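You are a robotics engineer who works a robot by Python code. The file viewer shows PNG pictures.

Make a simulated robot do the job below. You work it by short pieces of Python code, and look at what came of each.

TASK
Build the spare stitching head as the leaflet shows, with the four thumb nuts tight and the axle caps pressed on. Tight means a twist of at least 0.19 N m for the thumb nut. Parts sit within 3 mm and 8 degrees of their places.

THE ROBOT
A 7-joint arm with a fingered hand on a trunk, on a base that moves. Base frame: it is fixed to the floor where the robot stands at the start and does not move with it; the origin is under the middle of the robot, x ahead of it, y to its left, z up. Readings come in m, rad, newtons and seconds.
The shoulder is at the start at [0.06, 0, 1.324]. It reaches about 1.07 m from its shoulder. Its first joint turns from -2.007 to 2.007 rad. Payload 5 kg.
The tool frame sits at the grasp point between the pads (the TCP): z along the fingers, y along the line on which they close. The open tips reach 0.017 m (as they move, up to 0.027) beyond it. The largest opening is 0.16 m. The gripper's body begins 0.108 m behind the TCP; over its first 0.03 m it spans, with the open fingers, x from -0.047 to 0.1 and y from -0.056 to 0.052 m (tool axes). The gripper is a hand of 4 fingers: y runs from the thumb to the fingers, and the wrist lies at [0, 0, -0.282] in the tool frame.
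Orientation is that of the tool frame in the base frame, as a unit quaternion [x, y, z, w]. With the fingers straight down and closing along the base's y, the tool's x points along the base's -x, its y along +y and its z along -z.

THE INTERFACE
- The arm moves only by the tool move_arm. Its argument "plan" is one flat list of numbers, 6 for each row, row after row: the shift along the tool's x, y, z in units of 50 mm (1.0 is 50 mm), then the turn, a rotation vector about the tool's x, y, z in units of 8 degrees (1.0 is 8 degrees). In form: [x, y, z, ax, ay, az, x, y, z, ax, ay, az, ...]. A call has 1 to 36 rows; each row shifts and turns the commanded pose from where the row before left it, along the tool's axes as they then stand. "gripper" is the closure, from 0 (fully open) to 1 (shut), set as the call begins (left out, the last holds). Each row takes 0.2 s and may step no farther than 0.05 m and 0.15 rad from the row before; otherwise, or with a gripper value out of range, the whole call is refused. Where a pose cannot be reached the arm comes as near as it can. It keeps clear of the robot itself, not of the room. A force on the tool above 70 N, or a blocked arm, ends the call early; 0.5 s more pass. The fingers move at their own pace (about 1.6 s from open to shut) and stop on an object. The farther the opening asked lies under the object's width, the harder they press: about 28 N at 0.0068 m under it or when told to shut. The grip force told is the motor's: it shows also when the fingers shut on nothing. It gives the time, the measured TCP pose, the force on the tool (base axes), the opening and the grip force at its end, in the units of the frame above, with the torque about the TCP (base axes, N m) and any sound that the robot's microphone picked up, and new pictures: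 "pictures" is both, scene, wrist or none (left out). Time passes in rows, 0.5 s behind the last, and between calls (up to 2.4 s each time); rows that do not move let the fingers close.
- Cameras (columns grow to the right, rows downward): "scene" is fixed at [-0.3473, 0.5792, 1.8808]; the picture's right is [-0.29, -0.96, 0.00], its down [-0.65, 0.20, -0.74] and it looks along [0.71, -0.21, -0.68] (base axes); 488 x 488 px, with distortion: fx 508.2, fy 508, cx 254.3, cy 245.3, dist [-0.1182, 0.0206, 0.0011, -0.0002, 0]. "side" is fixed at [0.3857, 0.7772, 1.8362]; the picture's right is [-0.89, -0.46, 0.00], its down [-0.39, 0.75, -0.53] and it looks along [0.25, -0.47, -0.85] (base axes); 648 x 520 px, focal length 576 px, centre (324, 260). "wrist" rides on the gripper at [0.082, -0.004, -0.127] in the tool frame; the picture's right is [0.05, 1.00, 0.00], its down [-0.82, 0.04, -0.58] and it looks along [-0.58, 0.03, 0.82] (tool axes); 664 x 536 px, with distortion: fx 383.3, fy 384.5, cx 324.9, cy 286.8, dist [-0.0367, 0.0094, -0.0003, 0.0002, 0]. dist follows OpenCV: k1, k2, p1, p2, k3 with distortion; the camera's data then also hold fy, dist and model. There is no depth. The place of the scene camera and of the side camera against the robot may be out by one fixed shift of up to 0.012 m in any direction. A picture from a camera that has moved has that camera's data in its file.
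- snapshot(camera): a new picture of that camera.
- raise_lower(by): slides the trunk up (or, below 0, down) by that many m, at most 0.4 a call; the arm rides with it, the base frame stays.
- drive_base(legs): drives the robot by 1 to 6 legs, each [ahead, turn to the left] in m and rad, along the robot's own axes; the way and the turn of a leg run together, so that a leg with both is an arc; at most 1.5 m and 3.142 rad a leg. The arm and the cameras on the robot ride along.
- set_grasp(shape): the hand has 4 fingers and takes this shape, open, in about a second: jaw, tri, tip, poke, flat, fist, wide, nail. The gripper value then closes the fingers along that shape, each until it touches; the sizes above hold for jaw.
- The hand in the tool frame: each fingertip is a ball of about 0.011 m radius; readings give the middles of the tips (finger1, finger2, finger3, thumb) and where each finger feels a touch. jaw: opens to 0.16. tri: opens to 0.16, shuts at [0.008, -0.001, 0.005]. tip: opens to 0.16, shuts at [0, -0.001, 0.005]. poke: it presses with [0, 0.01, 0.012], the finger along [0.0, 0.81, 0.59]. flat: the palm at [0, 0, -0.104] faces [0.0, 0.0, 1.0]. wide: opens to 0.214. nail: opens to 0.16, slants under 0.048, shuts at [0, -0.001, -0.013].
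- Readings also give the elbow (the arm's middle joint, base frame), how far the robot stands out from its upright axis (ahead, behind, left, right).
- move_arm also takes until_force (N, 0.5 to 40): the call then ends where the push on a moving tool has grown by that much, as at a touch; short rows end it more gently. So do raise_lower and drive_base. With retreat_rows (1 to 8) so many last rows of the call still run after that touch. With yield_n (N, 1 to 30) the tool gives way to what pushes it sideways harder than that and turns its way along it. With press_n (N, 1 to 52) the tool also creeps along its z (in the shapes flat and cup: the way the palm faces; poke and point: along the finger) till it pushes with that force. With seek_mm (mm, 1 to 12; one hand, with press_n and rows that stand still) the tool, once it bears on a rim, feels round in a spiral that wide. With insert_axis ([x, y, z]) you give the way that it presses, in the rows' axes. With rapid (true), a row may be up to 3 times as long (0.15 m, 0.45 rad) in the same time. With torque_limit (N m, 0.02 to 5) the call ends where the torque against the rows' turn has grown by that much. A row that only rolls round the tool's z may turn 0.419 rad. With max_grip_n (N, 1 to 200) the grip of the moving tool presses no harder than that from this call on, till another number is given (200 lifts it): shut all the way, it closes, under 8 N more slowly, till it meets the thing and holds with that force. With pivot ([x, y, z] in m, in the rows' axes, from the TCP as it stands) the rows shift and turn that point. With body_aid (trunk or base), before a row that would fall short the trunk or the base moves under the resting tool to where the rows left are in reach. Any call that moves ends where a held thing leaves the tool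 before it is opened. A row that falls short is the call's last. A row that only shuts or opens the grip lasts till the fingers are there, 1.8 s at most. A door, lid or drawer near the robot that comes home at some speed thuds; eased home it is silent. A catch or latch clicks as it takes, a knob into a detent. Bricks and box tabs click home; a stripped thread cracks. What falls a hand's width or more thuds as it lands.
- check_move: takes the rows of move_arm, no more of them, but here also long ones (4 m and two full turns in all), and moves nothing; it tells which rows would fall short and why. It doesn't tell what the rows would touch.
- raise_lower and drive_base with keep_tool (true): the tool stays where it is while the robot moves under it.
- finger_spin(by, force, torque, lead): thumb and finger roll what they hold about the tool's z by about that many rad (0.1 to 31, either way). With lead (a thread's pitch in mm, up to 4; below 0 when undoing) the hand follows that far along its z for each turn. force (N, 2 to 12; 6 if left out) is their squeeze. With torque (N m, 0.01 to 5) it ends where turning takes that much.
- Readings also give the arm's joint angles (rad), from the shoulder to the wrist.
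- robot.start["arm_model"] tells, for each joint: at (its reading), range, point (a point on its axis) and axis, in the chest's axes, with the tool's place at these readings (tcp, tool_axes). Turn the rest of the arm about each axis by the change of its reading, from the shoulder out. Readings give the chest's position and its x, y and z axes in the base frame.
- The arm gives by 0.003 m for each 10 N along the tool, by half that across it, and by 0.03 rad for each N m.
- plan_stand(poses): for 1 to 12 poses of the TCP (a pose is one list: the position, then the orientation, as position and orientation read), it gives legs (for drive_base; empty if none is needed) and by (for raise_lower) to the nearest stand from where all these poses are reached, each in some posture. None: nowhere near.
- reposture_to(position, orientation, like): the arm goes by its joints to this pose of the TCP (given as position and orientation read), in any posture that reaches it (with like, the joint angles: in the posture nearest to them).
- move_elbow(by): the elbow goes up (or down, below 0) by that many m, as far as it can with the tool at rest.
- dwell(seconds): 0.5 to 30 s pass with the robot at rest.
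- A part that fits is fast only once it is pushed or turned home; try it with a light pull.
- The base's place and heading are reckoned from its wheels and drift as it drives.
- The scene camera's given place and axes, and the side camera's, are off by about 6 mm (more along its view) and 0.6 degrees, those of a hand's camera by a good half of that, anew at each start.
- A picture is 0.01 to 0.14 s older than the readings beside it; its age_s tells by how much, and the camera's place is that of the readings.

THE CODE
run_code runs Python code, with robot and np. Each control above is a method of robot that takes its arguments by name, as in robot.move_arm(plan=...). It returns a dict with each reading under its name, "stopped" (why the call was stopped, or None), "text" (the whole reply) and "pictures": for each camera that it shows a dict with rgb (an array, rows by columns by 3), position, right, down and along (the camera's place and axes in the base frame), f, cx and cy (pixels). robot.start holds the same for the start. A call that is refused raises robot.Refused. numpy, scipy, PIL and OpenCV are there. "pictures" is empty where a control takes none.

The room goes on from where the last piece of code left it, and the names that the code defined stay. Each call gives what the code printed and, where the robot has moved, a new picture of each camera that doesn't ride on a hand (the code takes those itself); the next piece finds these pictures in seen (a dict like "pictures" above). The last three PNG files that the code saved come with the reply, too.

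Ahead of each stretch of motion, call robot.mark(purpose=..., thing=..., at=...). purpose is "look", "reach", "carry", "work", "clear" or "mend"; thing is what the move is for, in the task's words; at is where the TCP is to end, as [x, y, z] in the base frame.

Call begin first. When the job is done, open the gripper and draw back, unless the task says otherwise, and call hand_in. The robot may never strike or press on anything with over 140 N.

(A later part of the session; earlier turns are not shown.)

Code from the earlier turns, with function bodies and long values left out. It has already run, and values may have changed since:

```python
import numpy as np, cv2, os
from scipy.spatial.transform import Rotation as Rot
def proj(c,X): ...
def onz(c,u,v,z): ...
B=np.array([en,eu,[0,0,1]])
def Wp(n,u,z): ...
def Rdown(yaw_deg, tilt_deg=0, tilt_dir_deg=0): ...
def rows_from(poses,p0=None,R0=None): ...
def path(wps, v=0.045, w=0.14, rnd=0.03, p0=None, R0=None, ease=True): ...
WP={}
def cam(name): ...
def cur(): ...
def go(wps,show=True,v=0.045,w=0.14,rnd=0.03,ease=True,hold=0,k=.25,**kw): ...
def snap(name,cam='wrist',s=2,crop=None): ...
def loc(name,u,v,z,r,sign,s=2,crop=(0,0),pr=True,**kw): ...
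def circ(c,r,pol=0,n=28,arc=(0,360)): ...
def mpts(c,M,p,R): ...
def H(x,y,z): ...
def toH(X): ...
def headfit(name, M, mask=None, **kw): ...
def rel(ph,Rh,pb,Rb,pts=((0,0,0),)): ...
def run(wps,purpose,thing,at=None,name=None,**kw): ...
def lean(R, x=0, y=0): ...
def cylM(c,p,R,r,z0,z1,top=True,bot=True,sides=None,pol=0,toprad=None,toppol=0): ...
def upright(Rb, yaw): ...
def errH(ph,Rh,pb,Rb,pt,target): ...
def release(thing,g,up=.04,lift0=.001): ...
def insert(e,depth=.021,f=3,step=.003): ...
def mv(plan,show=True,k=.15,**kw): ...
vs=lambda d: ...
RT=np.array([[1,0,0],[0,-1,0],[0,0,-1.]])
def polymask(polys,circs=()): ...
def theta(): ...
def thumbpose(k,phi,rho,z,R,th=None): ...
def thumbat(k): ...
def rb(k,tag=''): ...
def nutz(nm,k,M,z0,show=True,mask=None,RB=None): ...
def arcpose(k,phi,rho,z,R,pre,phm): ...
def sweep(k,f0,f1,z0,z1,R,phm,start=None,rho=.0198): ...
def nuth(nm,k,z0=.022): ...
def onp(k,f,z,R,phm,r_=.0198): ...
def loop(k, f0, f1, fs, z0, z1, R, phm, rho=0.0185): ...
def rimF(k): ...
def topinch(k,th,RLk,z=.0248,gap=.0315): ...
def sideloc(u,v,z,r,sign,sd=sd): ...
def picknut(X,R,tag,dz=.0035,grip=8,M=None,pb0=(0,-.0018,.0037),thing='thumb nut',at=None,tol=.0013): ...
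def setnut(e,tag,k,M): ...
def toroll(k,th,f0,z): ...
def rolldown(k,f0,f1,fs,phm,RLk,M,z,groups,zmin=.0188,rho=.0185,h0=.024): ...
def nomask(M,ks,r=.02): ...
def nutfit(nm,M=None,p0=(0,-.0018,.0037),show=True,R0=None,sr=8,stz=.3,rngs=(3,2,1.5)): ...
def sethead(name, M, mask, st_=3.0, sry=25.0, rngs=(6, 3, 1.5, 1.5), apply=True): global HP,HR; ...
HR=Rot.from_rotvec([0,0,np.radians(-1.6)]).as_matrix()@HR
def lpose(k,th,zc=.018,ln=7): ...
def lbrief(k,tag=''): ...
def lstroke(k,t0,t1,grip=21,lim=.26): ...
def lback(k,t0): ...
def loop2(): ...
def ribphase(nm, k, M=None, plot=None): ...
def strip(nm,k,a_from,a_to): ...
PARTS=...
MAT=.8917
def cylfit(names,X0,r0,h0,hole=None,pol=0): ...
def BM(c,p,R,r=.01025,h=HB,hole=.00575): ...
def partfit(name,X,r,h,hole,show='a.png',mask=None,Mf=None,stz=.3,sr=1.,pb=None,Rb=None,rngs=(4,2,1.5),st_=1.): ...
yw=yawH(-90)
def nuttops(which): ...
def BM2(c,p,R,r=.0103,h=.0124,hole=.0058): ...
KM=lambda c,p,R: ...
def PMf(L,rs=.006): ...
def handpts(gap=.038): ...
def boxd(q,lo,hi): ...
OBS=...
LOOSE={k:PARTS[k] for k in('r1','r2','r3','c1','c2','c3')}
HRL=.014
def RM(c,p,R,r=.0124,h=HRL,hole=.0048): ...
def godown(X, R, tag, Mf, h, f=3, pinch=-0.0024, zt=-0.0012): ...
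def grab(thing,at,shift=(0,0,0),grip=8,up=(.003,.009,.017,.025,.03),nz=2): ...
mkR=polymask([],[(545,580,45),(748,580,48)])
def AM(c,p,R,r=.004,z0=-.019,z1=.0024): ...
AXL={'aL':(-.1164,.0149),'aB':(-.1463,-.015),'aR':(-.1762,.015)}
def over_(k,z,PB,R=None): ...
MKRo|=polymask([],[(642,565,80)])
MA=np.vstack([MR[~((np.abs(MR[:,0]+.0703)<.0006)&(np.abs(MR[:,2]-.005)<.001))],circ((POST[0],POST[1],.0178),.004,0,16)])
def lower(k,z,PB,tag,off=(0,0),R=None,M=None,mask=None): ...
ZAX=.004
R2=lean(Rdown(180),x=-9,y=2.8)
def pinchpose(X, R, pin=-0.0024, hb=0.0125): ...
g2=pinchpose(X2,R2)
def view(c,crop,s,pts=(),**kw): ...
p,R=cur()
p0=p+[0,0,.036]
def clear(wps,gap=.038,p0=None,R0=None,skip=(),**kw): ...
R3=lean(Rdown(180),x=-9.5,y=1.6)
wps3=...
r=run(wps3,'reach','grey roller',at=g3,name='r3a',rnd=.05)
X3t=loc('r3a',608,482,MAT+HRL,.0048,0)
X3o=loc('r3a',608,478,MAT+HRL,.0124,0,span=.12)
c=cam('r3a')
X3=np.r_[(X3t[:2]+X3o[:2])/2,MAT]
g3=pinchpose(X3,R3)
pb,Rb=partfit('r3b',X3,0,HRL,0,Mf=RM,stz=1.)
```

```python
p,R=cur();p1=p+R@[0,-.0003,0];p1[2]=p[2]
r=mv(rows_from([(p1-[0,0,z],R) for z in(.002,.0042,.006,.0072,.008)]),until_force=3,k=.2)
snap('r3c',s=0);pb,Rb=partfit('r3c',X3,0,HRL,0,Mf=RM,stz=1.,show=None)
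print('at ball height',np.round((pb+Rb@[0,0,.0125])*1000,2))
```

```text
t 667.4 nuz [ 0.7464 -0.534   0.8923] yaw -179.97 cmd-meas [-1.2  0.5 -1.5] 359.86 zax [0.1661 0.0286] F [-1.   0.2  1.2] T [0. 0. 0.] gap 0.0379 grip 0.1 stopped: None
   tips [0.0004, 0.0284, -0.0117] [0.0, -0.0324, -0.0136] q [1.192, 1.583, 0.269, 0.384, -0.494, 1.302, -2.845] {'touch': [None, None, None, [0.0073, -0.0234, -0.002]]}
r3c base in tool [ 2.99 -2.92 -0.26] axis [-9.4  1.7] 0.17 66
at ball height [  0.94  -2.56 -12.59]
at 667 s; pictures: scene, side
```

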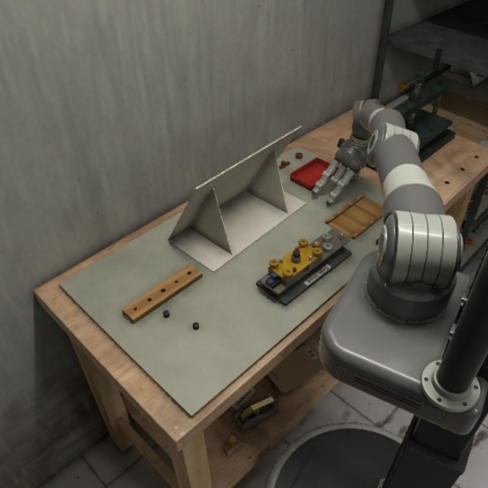

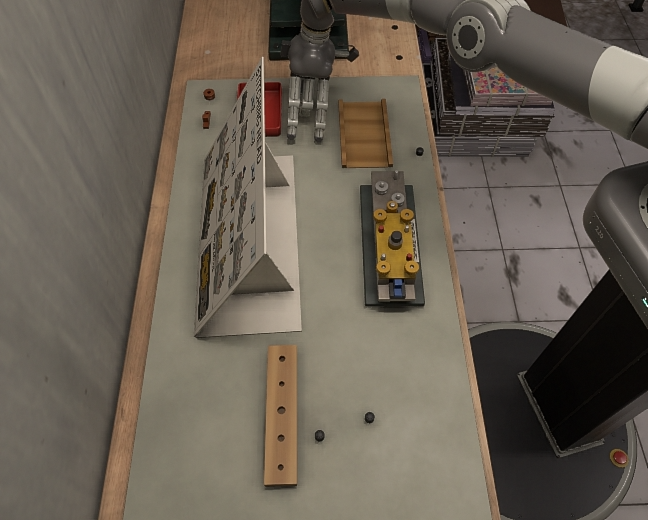

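```python
Rb0=Rb.copy();pb0=pb.copy()
r=grab('grey roller',H(*AXL['aR'],-.02),up=(.005,.012,.02,.028,.034),nz=2)
snap('r3d',s=0);pb,Rb=partfit('r3d',None,0,HRL,0,pb=pb0,Rb=Rb0,sr=np.array([40,40,.01]),stz=.8,Mf=RM,mask=mkR)
```

```text
gap 0.0214 grip 8.1 F [-0.9, 2.1, 3.0]
t 670.3 nuz [ 0.7466 -0.534   0.9253] yaw -179.97 cmd-meas [-1.2  0.4 -0.2] 359.89 zax [0.1661 0.0286] F [-0.   0.1  0.2] T [-0.   -0.04  0.01] gap 0.0185 grip 7.7 stopped: None
   tips [0.0003, 0.018, -0.0116] [0.0005, -0.0248, -0.0135] q [1.208, 1.478, 0.271, 0.511, -0.489, 1.278, -2.82] {'touch': [None, [0.0003, 0.01, -0.0119], None, [-0.0014, -0.0142, -0.0136]]}
r3d base in tool [ 3.13 -2.8  -0.9 ] axis [-9.4  1.6] 0.19 66
at 670 s; pictures: scene, side, a.png
```

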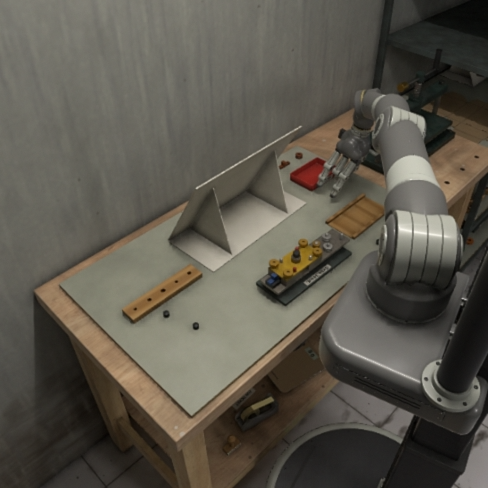

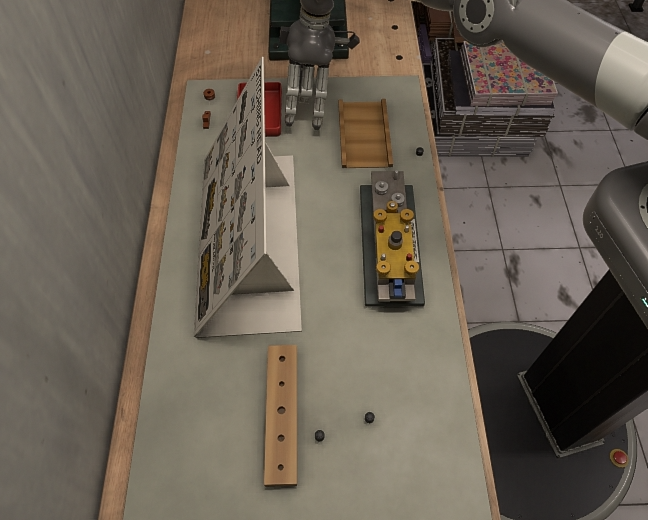

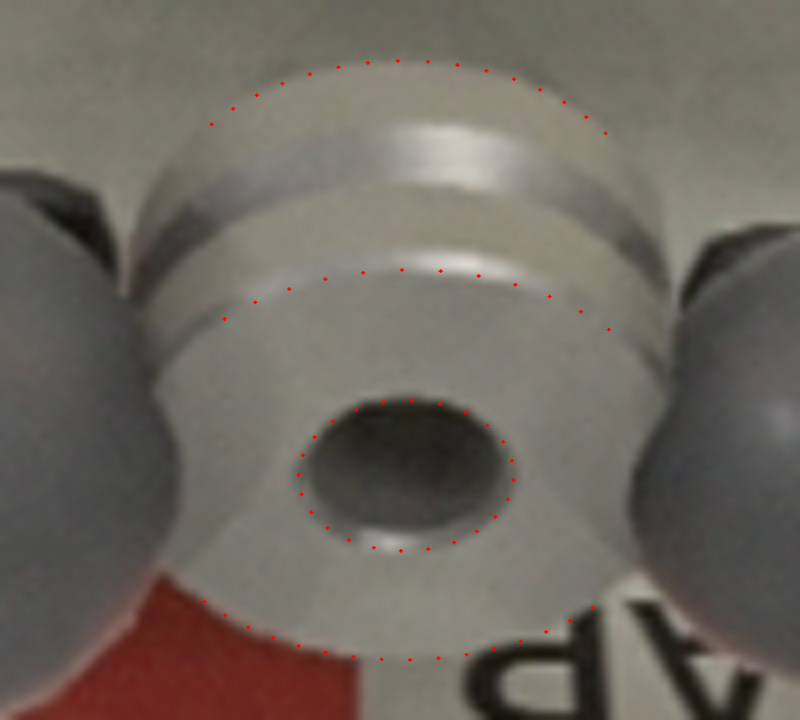

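```python
PBr,RBr=pb.copy(),Rb.copy();LOOSE.pop('r3',None)
Rr=upright(RBr,yw)
tp=over_('aR',.03,PBr,Rr);p,R=cur()
wps=[(p+Wp(-.005,0,.03),R),(Wp(.68,-.525,.99),R),(Wp(.60,-.39,1.015),upright(RBr,145)),(tp+Wp(0,-.02,.03),upright(RBr,94)),(tp+[0,0,.01],Rr),(tp,Rr)]
clear(wps,gap=.022,rnd=.05)
r=run(wps,'carry','grey roller',at=over_('aR',-.019,PBr,Rr),name='r3e',rnd=.05)
```

```text
{'leaflet': 32, 'rack': 41, 'tray': 19, 'axles': 21}
t 674.0 nuz [ 0.5628 -0.2628  0.9837] yaw 88.16 cmd-meas [ 1.  -0.2 -0.6] -0.19 zax [ 0.0153 -0.1653] F [ 0.1 -0.7 -0.2] T [0.01 0.02 0.02] gap 0.0185 grip 8.0 stopped: None
   tips [0.0003, 0.018, -0.0116] [0.0005, -0.0248, -0.0135] q [0.639, 0.648, -0.312, 2.157, 0.178, 0.293, -0.922] {'touch': [None, [0.0007, 0.0104, -0.0119], None, [-0.0007, -0.0142, -0.0138]]}
at 674 s; pictures: scene, side, r3e.png
```

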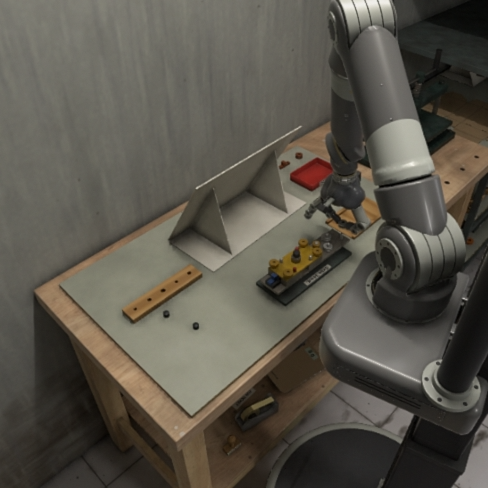

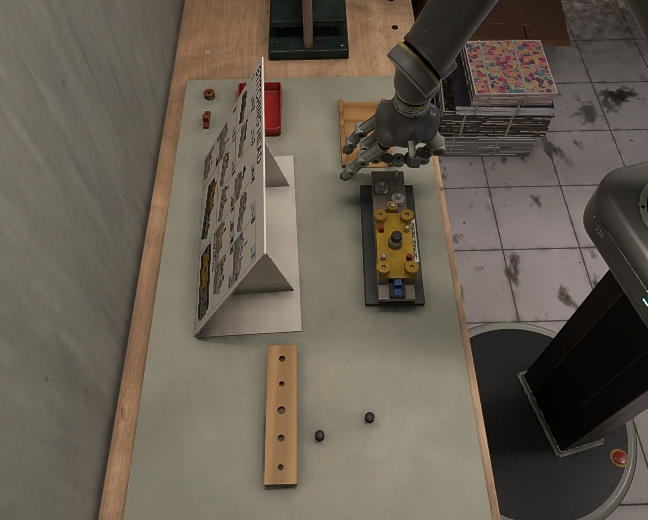

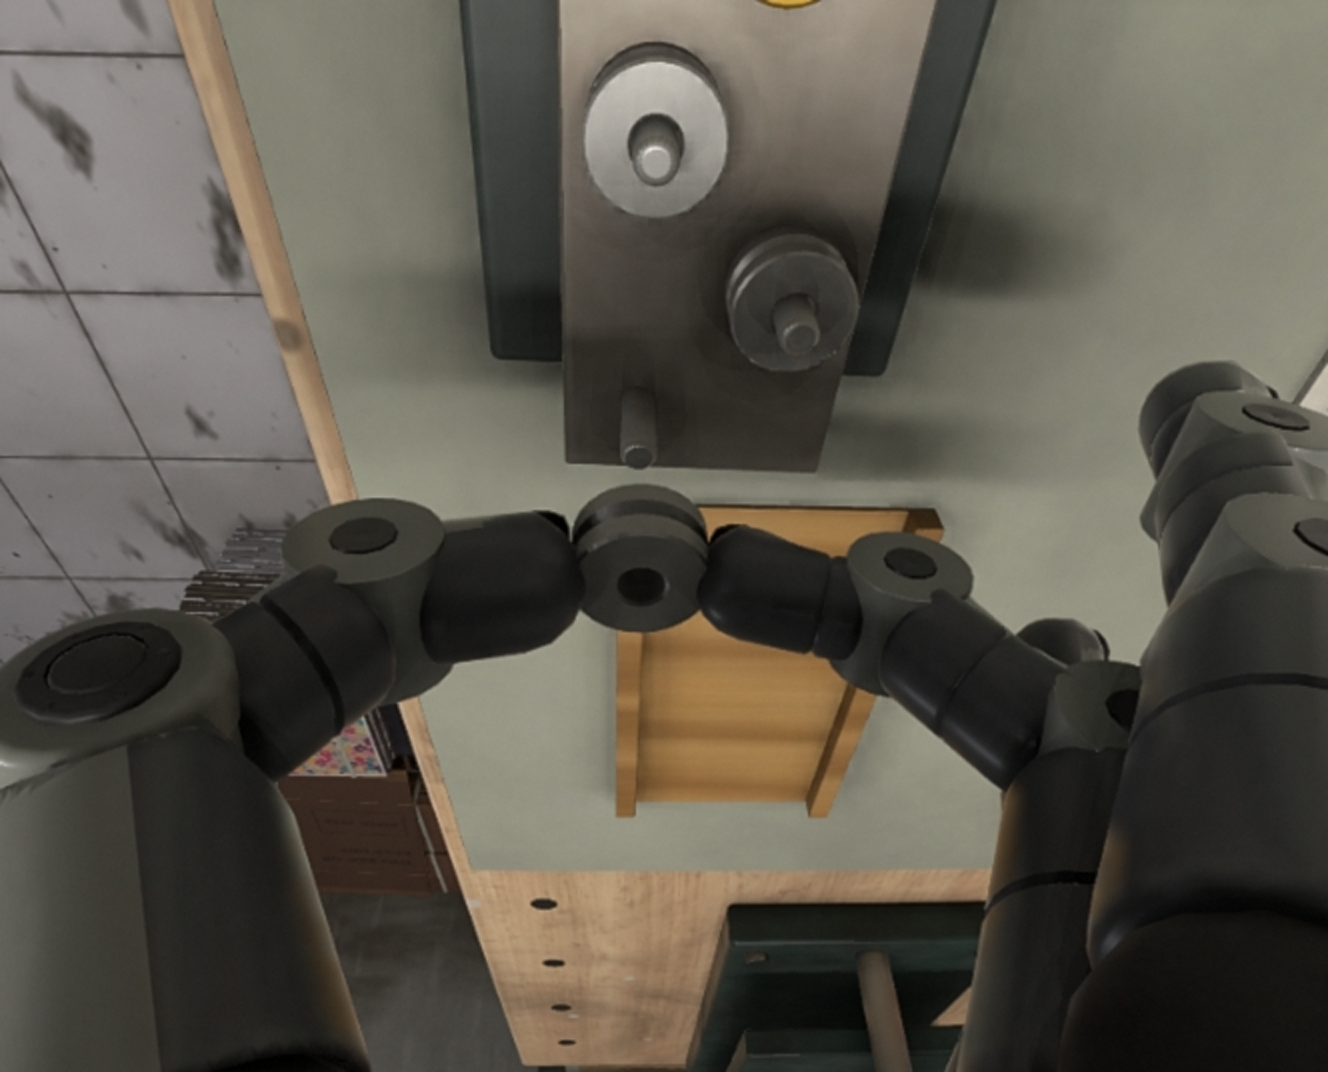

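```python
plate=MA[(MA[:,2]<-.015)]
def axtop(k): return circ((*AXL[k],ZAX),.0028,0,14)
def roltop(k): return np.vstack([circ((*AXL[k],-.005),.0124,0,24,(80,280))])
MC=np.vstack([plate,roltop('aL'),roltop('aB'),axtop('aL'),axtop('aB')])
tc,ph,Rh=headfit('r3e',np.vstack([MC,axtop('aR')]),MKRo,rngs=(6,3,1.5,1.5),st_=2.,sr=np.array([4,4,6.]))
c=cam('r3e')
for k_,(u,v) in(('aL',(654,160)),('aB',(799,337)),('aR',(638,456))):
    X_=loc('r3e',u,v,H(0,0,ZAX)[2],.0028,0,pr=False);print(k_,np.round(toH(X_)*1000,2))
pb,Rb=partfit('r3e',None,0,HRL,0,pb=PBr,Rb=RBr,sr=np.array([15,15,.01]),stz=.3,Mf=RM,mask=mkR,show=None)
rel(ph,Rh,pb,Rb)
view(WP['r3e'],(240,0,460,260),4,[(mpts(tc,np.vstack([MC,axtop('aR')]),ph,Rh),(255,0,0))],gain=1.8,gamma=.8,name='a.png');
tc,ph,Rh=lower('aR',.0072,PBr,'r3f',off=(.0002,-.0005),R=Rr,M=MC)
pb,Rb=partfit('r3f',None,0,HRL,0,pb=PBr,Rb=RBr,sr=np.array([15,15,.01]),stz=.3,Mf=RM,mask=mkR,show=None)
rel(ph,Rh,pb,Rb);print('err',errH(ph,Rh,pb,Rb,(0,0,0),(*AXL['aR'],ZAX))*1000)
M_=AM(cam('r3f'),H(*AXL['aR'],0),HR,z1=ZAX)
view(WP['r3f'],(240,0,480,340),3,[(mpts(tc,MC,ph,Rh),(255,0,0)),(mpts(cam('r3f'),M_,H(*AXL['aR'],0),HR),(0,255,0))],gain=1.8,gamma=.8,name='b.png');
```

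```text
head {'n': 217, 'med': 0.33, 'd': array([-0.6, -1.1, -0.7,  1. , -4.8,  1.3]), 'sd': array([0.18, 0.17, 0.33, 2.9 , 2.85, 2.29])} tool [ 0.5643 -0.2616  0.9832] yaw 88.40 cmd-true [-0.7 -1.4  0. ] -0.39
aL [-116.51   14.91    4.  ]
aB [-146.56  -15.29    4.  ]
aR [-176.07   14.78    4.  ]
r3e base in tool [ 3.05 -2.89 -0.76] axis [-9.8  1.8] 0.19 65
in head: rot [   1.      0.87 -179.88] [array([-174.79,   14.68,   30.03])]
t 675.7 nuz [ 0.5653 -0.2628  0.9604] yaw 87.79 cmd-meas [-1.2 -0.7 -0.1] 0.18 zax [ 0.0198 -0.1579] F [-0.3  0.3 -0.3] T [0.   0.   0.01] gap 0.0185 grip 7.9 stopped: None
   tips [0.0003, 0.018, -0.0116] [0.0005, -0.0248, -0.0135] q [0.684, 0.702, -0.267, 2.142, 0.208, 0.241, -0.92] {'touch': [None, [0.0014, 0.01, -0.0115], None, [-0.0001, -0.0146, -0.0133]]}
head {'n': 170, 'med': 0.34, 'd': array([-0.2, -0.6, -0.1,  0.2, -1.3,  2.8]), 'sd': array([0.12, 0.12, 0.3 , 3.11, 3.52, 2.11])} tool [ 0.5654 -0.2622  0.9606] yaw 88.06 cmd-true [-1.2 -1.3 -0.3] -0.11
r3f base in tool [ 3.13 -2.9  -0.83] axis [-9.9  1.6] 0.15 68
in head: rot [ -1.23  -0.27 179.83] [array([-175.32,   13.62,    7.46])]
err [-0.8802  1.3773 -3.458 ]
at 676 s; pictures: scene, side, a.png, b.png
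```

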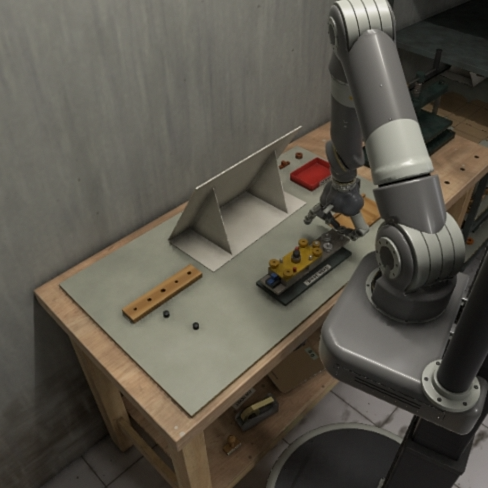

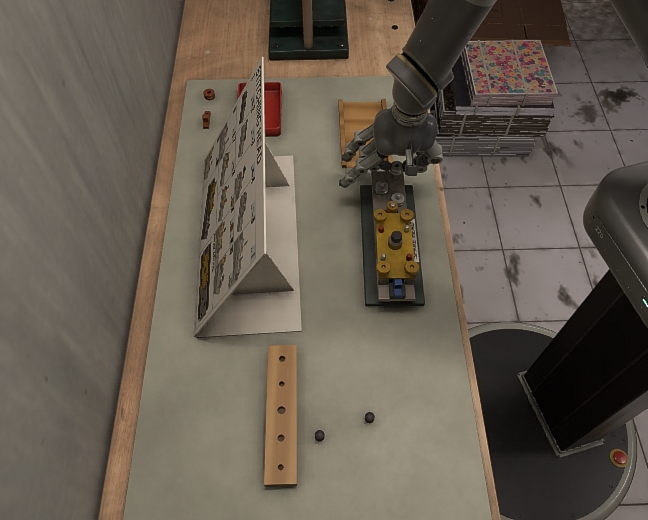

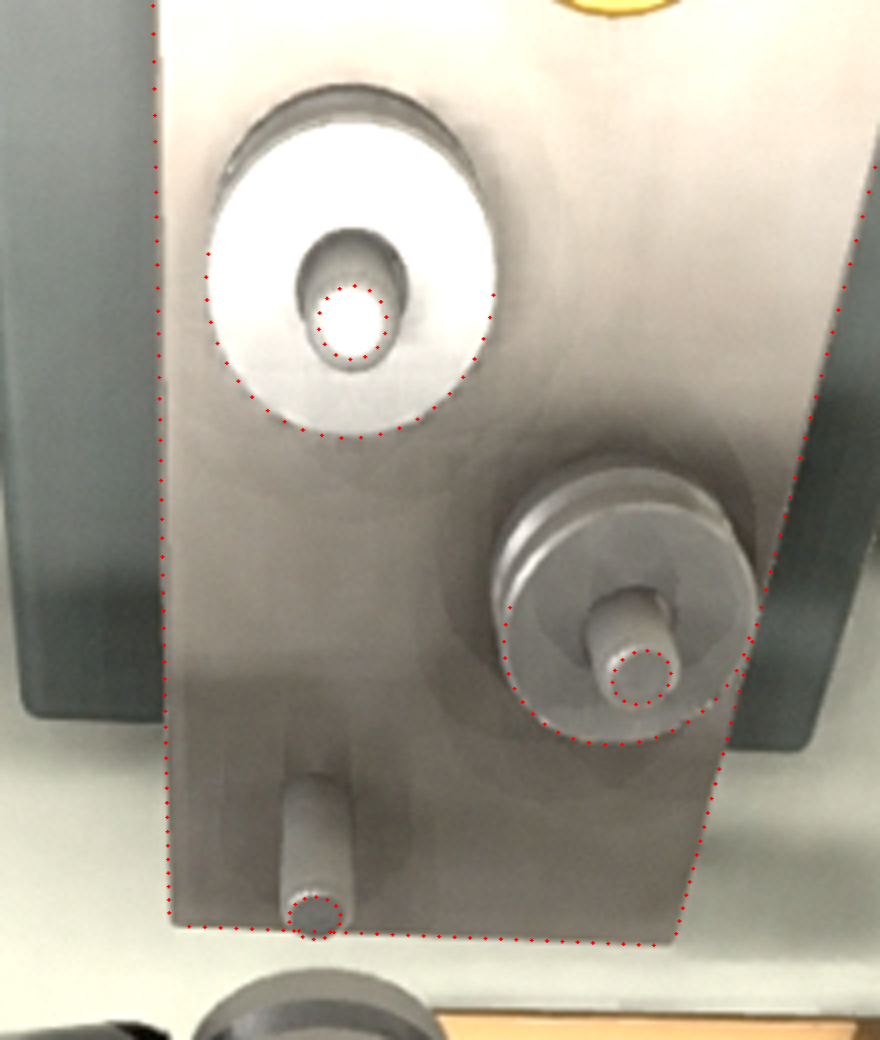

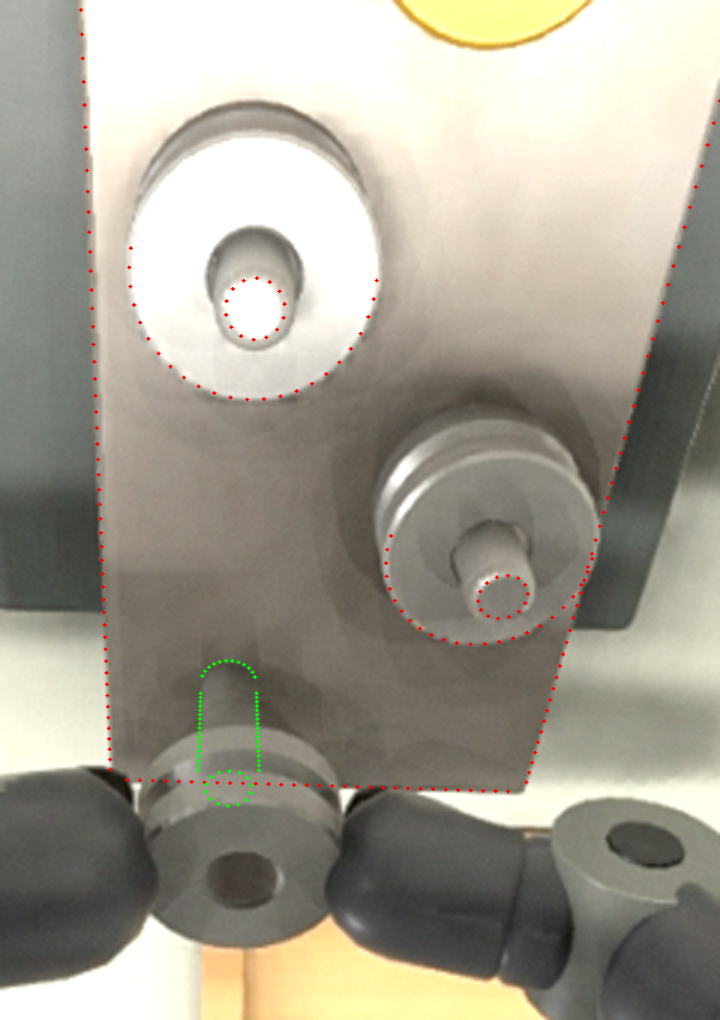

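```python
r=insert((-.0003,.0007),depth=.0275,f=3)
snap('r3g',s=0);tc,ph,Rh=headfit('r3g',MC,MKRo,rngs=(5,3,1.5,1.5),st_=2.,sr=np.array([4,4,6.]))
rel(ph,Rh,pb,Rb)
c=cam('r3g');p0=H(*AXL['aR'],-.019);M=RM(c,p0,HR)
view(WP['r3g'],(270,220,370,330),8,[(mpts(c,M,p0,HR),(255,0,0)),(mpts(c,circ((0,0,ZAX),.003,0,14),H(*AXL['aR'],0),HR),(0,255,0))],gain=2,gamma=.8,name='b.png');
```

```text
t 678.7 nuz [ 0.5653 -0.2624  0.9361] yaw 87.79 cmd-meas [-1.8 -1.4  0. ] 0.16 zax [ 0.0198 -0.1579] F [-0.2 -0.4  0.2] T [ 0.01 -0.03  0.03] gap 0.0137 grip 8.1 stopped: stopped in row 12: the force on the tool changed by as much as was asked; the commanded pose now lies on the row's line, as far along as the tool got
   tips [-0.0001, 0.0178, -0.0113] [0.0004, -0.0233, -0.0133] q [0.714, 0.757, -0.234, 2.128, 0.225, 0.188, -0.909] {'touch': [None, [0.0009, 0.0104, -0.0021], None, [0.0005, -0.0138, -0.002]], 'stopped in row 12': "the force on the tool changed by as much as was asked; the commanded pose now lies on the row's line, as far along as the tool got"}
head {'n': 150, 'med': 0.44, 'd': array([-0.3, -0.1,  1.4,  1.1, -1.9,  4.5]), 'sd': array([0.17, 0.16, 0.34, 3.13, 3.21, 2.36])} tool [ 0.5641 -0.2618  0.9373] yaw 88.15 cmd-true [-0.5 -1.9 -1.2] -0.22
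in head: rot [ -1.4    0.01 179.96] [array([-174.89,   14.89,  -15.87])]
at 679 s; pictures: scene, side, b.png
```

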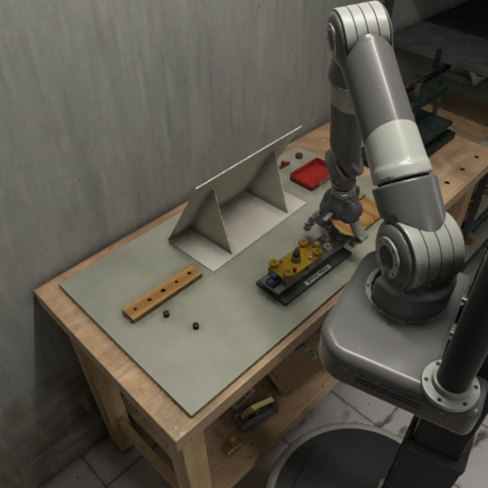

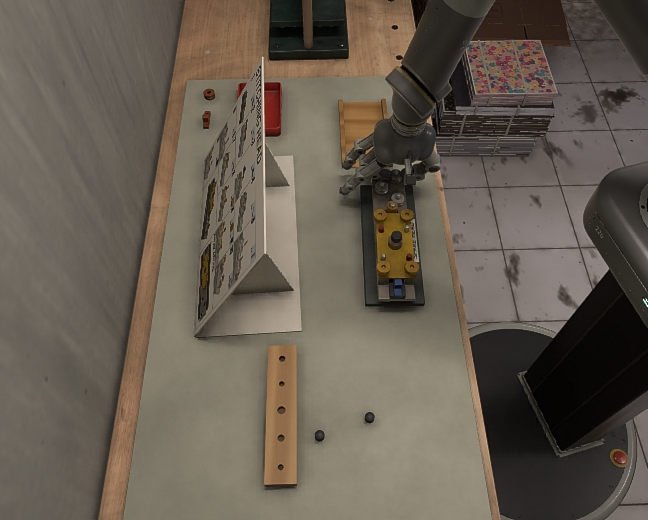

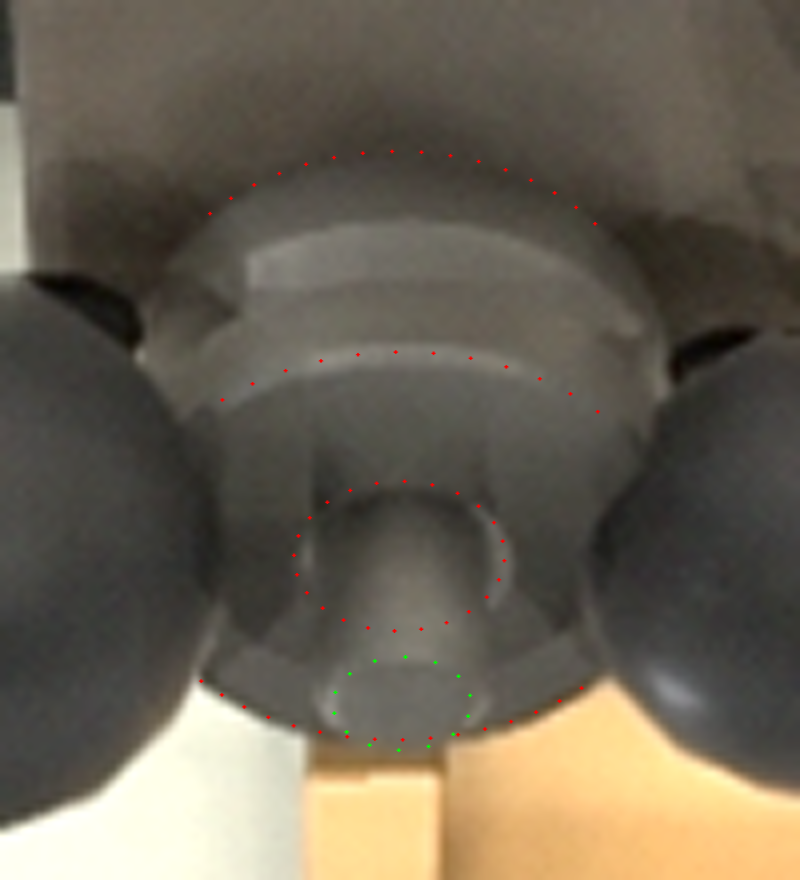

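```python
c=cam('r3e');print('stand corners',toH(onz(c,492/2,357/2,.905)),toH(onz(c,885/2,375/2,.905)),B@onz(c,492/2,357/2,.905))
c=cam('r3e');print('rack',B@onz(c,625/2,815/2,.908),B@onz(c,930/2,512/2,.908))
HC=.0114
RC1=Rdown(-6);XC1=np.r_[PARTS['c1'][:2],MAT];gc1=XC1-RC1@[0,-.0024,0]
p,R=cur();p0=p+[0,0,.036]
wpsc=[(Wp(.56,-.285,1.005),lean(Rdown(70),x=-6)),(Wp(.50,-.355,.99),Rdown(5)),(gc1+[0,0,.05],RC1),(gc1+[0,0,.03],RC1)]
clear(wpsc+[(gc1,RC1)],p0=p0,R0=R,gap=.032,skip=('c1',),rnd=.04)
print(robot.check_move(plan=rows_from([(p0,R)]+wpsc+[(gc1,RC1)]))['text'][:300])
```

```text
stand corners [-0.1829  0.0535 -0.0484] [-0.1826 -0.0547 -0.0484] [ 0.5224 -0.2651  0.905 ]
rack [ 0.5597 -0.5113  0.908 ] [ 0.6558 -0.315   0.908 ]
{'stand': 44, 'rack': 24, 'axles': 14}
every row is in reach
fingertips at the last pose, as now bent (base frame): [[0.677, -0.154, 0.89], [0.617, -0.089, 0.904], [0.62, -0.172, 0.889], [0.601, -0.053, 0.906]]
at 679 s; pictures: scene, side
```

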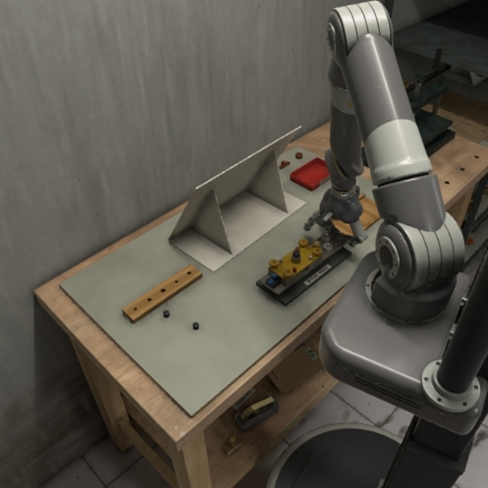

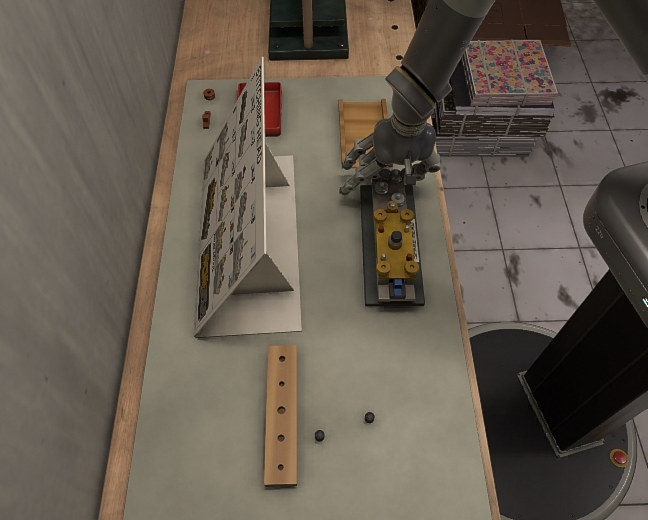

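```python
release('grey roller',1-.032/.16,up=.038,lift0=.0005)
snap('r3h',s=0)
r=run(wpsc,'reach','axle cap',at=gc1,name='p1a',rnd=.04)
print(r['fingertips'])
view(WP['r3h'],(240,40,460,330),4,gain=1.6,gamma=.8,name='b.png');
c=cam('p1a');m=proj(c,PARTS['c1'])
view(WP['p1a'],(m[0]-35,m[1]-40,m[0]+35,m[1]+30),12,[(m,(255,0,0))],gain=3,gamma=.8,name='a.png');
```

```text
t 684.6 nuz [ 0.4946 -0.3645  0.9218] yaw -5.73 cmd-meas [-0.4  0.1 -0.1] -0.27 zax [0.0025 0.0013] F [0.3 0.2 0. ] T [-0.02 -0.01 -0.01] gap 0.0319 grip 0.1 stopped: None
   tips [-0.0008, 0.0258, -0.0123] [-0.0003, -0.0283, -0.014] q [0.806, 0.935, -0.518, 1.908, 0.721, 0.632, -0.185] 
[[0.0301, 0.1234, -0.0121], [-0.0008, 0.0258, -0.0123], [-0.0296, 0.1244, -0.0151], [-0.0003, -0.0283, -0.014]]
at 685 s; pictures: scene, side, p1a.png, b.png, a.png
```

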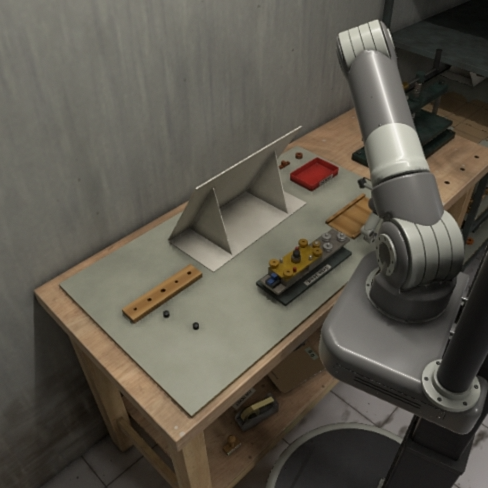

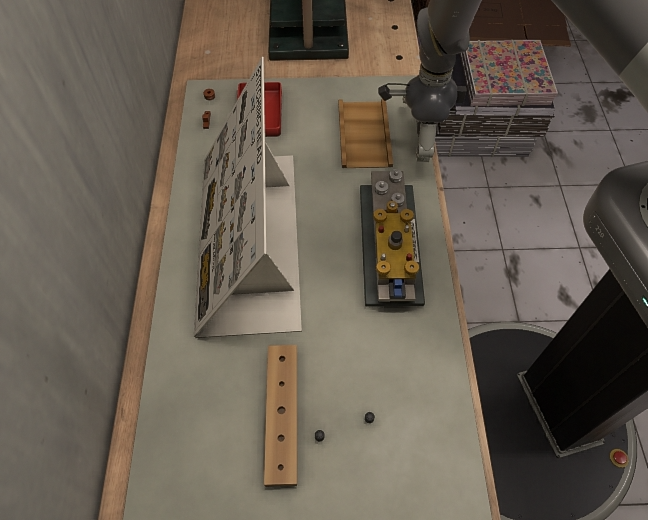

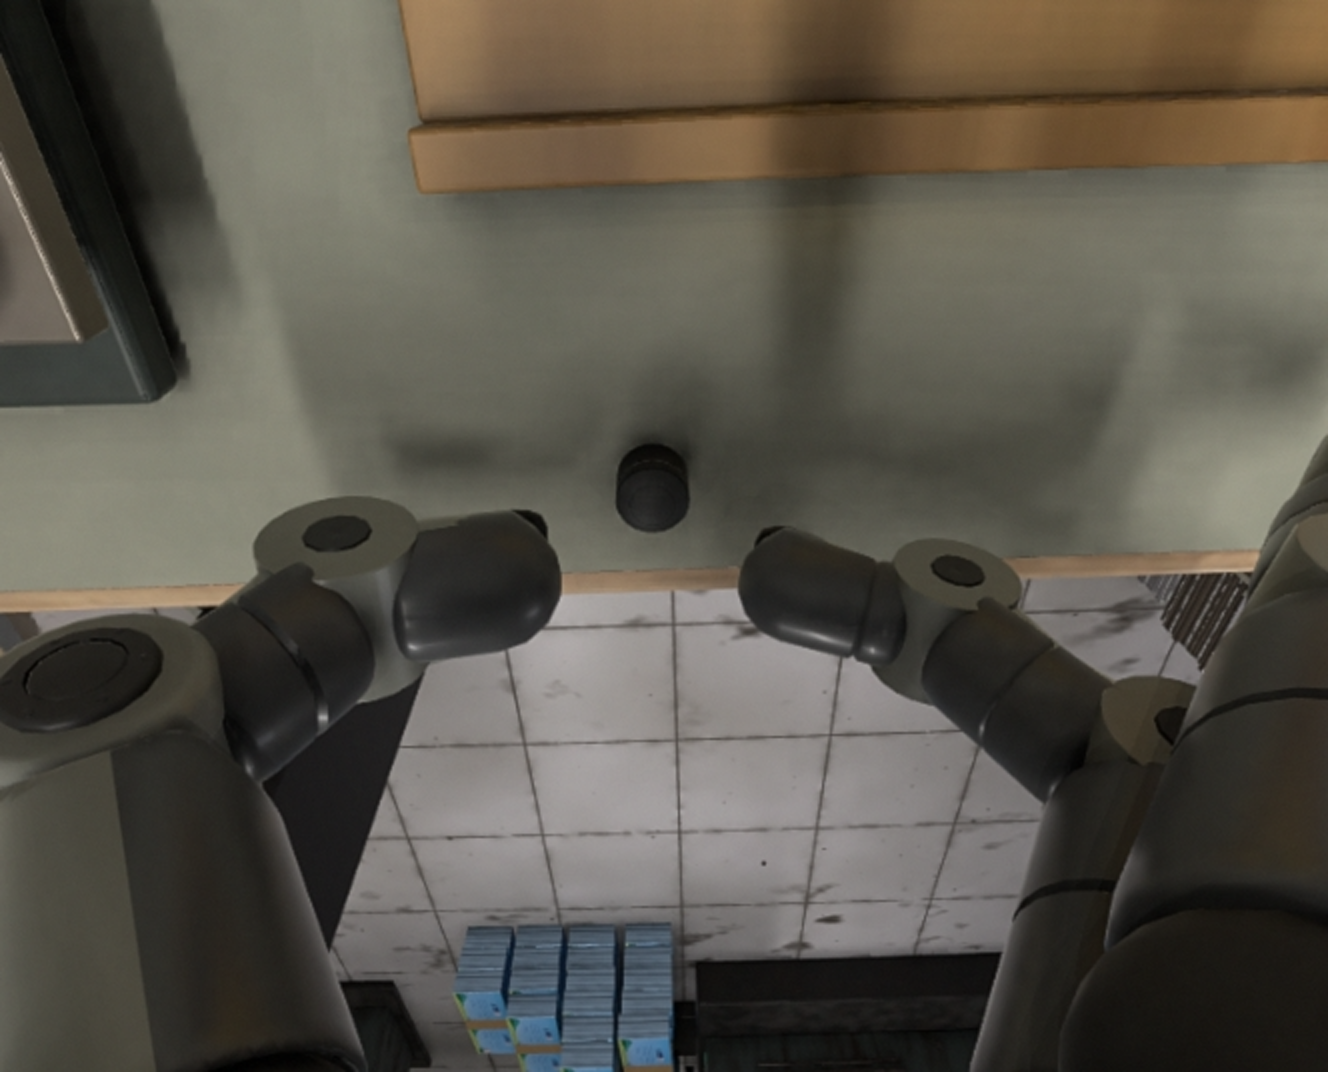

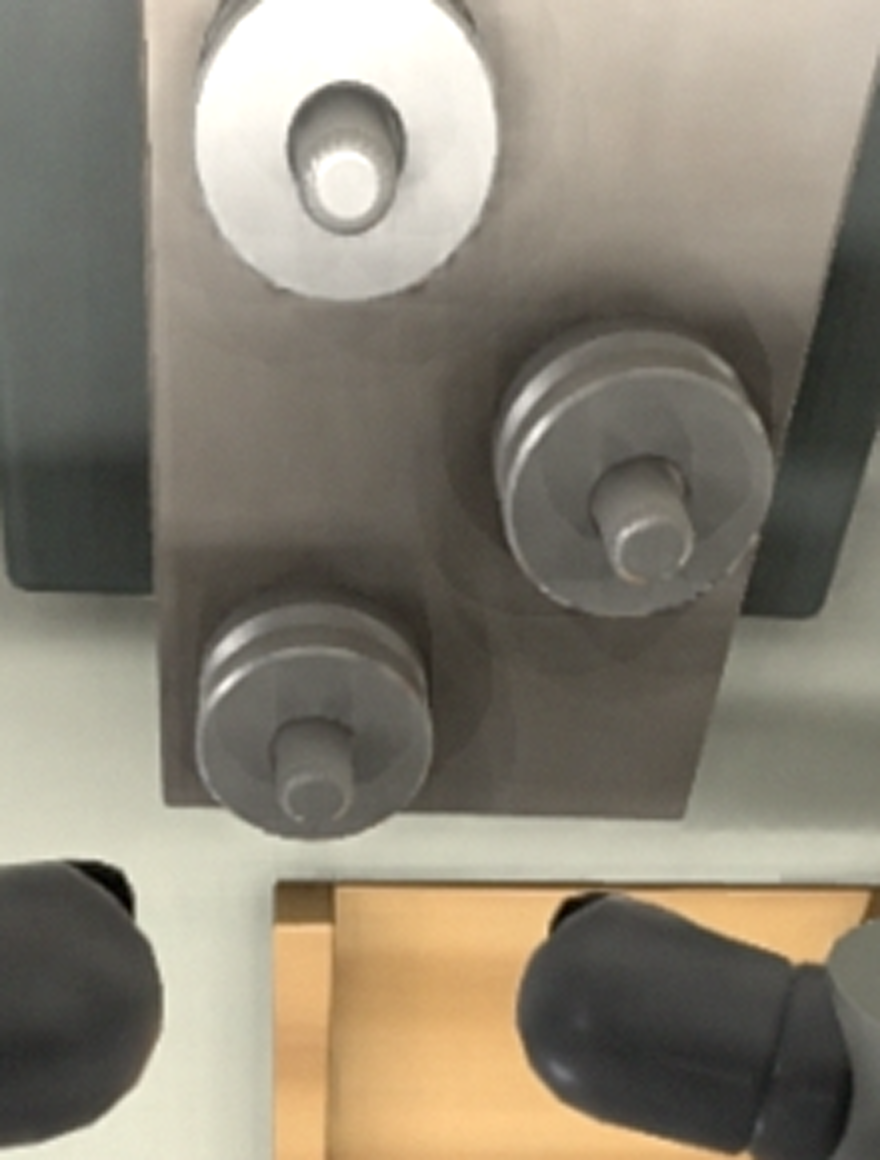

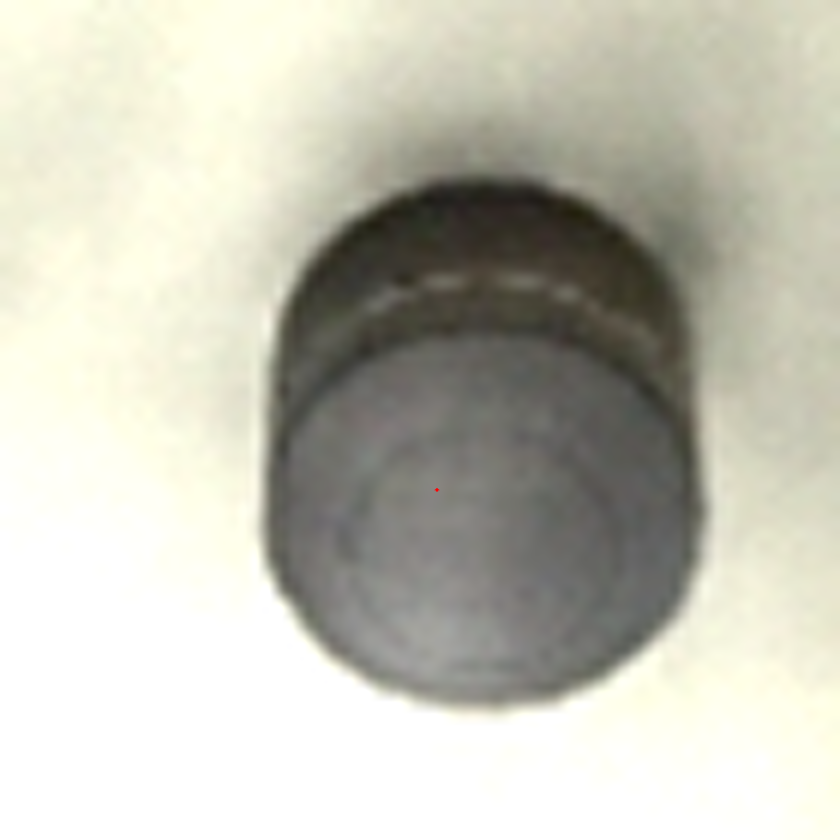

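```python
Xk=cylfit(['p1a'],onz(cam('p1a'),653/2,498/2,MAT+HC),.0078,HC,pol=1)
RCAP=.0079
def CM(c,p,R): return cylM(c,p,R,RCAP,0,HC,sides=(.001,HC-.001),pol=1)
XC1=np.r_[Xk[:2],MAT]
pb,Rb=godown(XC1,RC1,'p1b',CM,HC,pinch=-.0022)
```

```text
[ 0.4931 -0.3636  0.8917] d 16.00 h 11.47 hole 0.00 med 0.06
t 686.9 nuz [ 0.4929 -0.3667  0.8907] yaw -5.85 cmd-meas [-0.1  0.9 -0.2] -0.15 zax [ 0.0019 -0.0006] F [-0.1 -0.2 -0.4] T [-0.02  0.   -0.01] gap 0.0319 grip 0.1 stopped: None
   tips [-0.0008, 0.0258, -0.0123] [-0.0003, -0.0283, -0.014] q [0.848, 0.995, -0.471, 1.878, 0.775, 0.579, -0.208] 
p1b base in tool [ 1.16 -2.2  -1.26] axis [0.1 0. ] 0.1 64
at 687 s; pictures: scene, side, a.png
```

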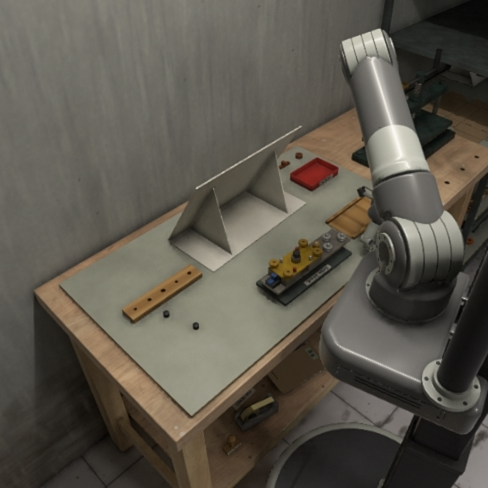

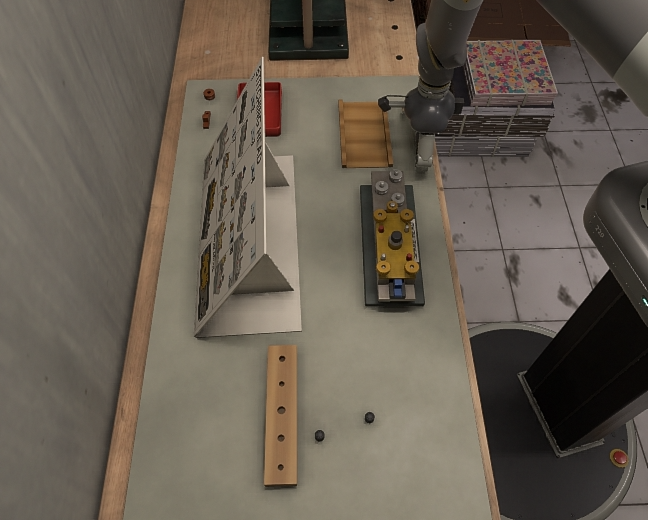

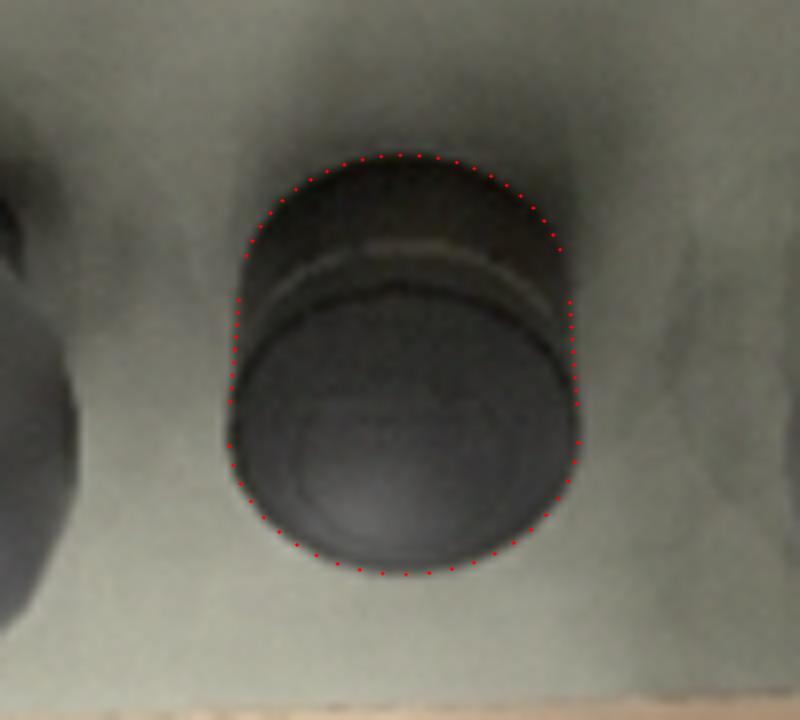

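```python
RCAP=.008
r=grab('axle cap',H(*AXL['aR'],-.005),shift=(.001,0,.0002),nz=2)
snap('p1c');mkC=polymask([],[(570,580,45),(720,580,45)])
pb,Rb=partfit('p1c',None,0,HC,0,pb=np.array([0,-.0024,-.0012]),Rb=RT,sr=np.array([40,40,.01]),stz=.6,Mf=CM,mask=mkC)
view(WP['p1c'],(270,230,370,330),9,gain=3,gamma=.8,name='b.png');
```

```text
gap 0.013 grip 2.3 F [-0.3, 0.7, 2.0]
t 689.5 nuz [ 0.494  -0.364   0.9221] yaw -5.71 cmd-meas [-0.1 -2.1 -1.8] -0.26 zax [ 0.0038 -0.0012] F [-0.1 -0.2 -0.9] T [-0.02  0.01 -0.01] gap 0.0108 grip 8.3 stopped: None
   tips [0.0001, 0.0145, -0.0129] [-0.0003, -0.0199, -0.0135] q [0.813, 0.935, -0.513, 1.906, 0.723, 0.627, -0.185] {'touch': [None, [0.0002, 0.0053, -0.0117], None, [0.0002, -0.0109, -0.0142]]}
p1c base in tool [-0.12 -2.7  -0.83] axis [ 0.8 -0.2] 0.08 36
at 689 s; pictures: scene, side, p1c.png, a.png, b.png
```

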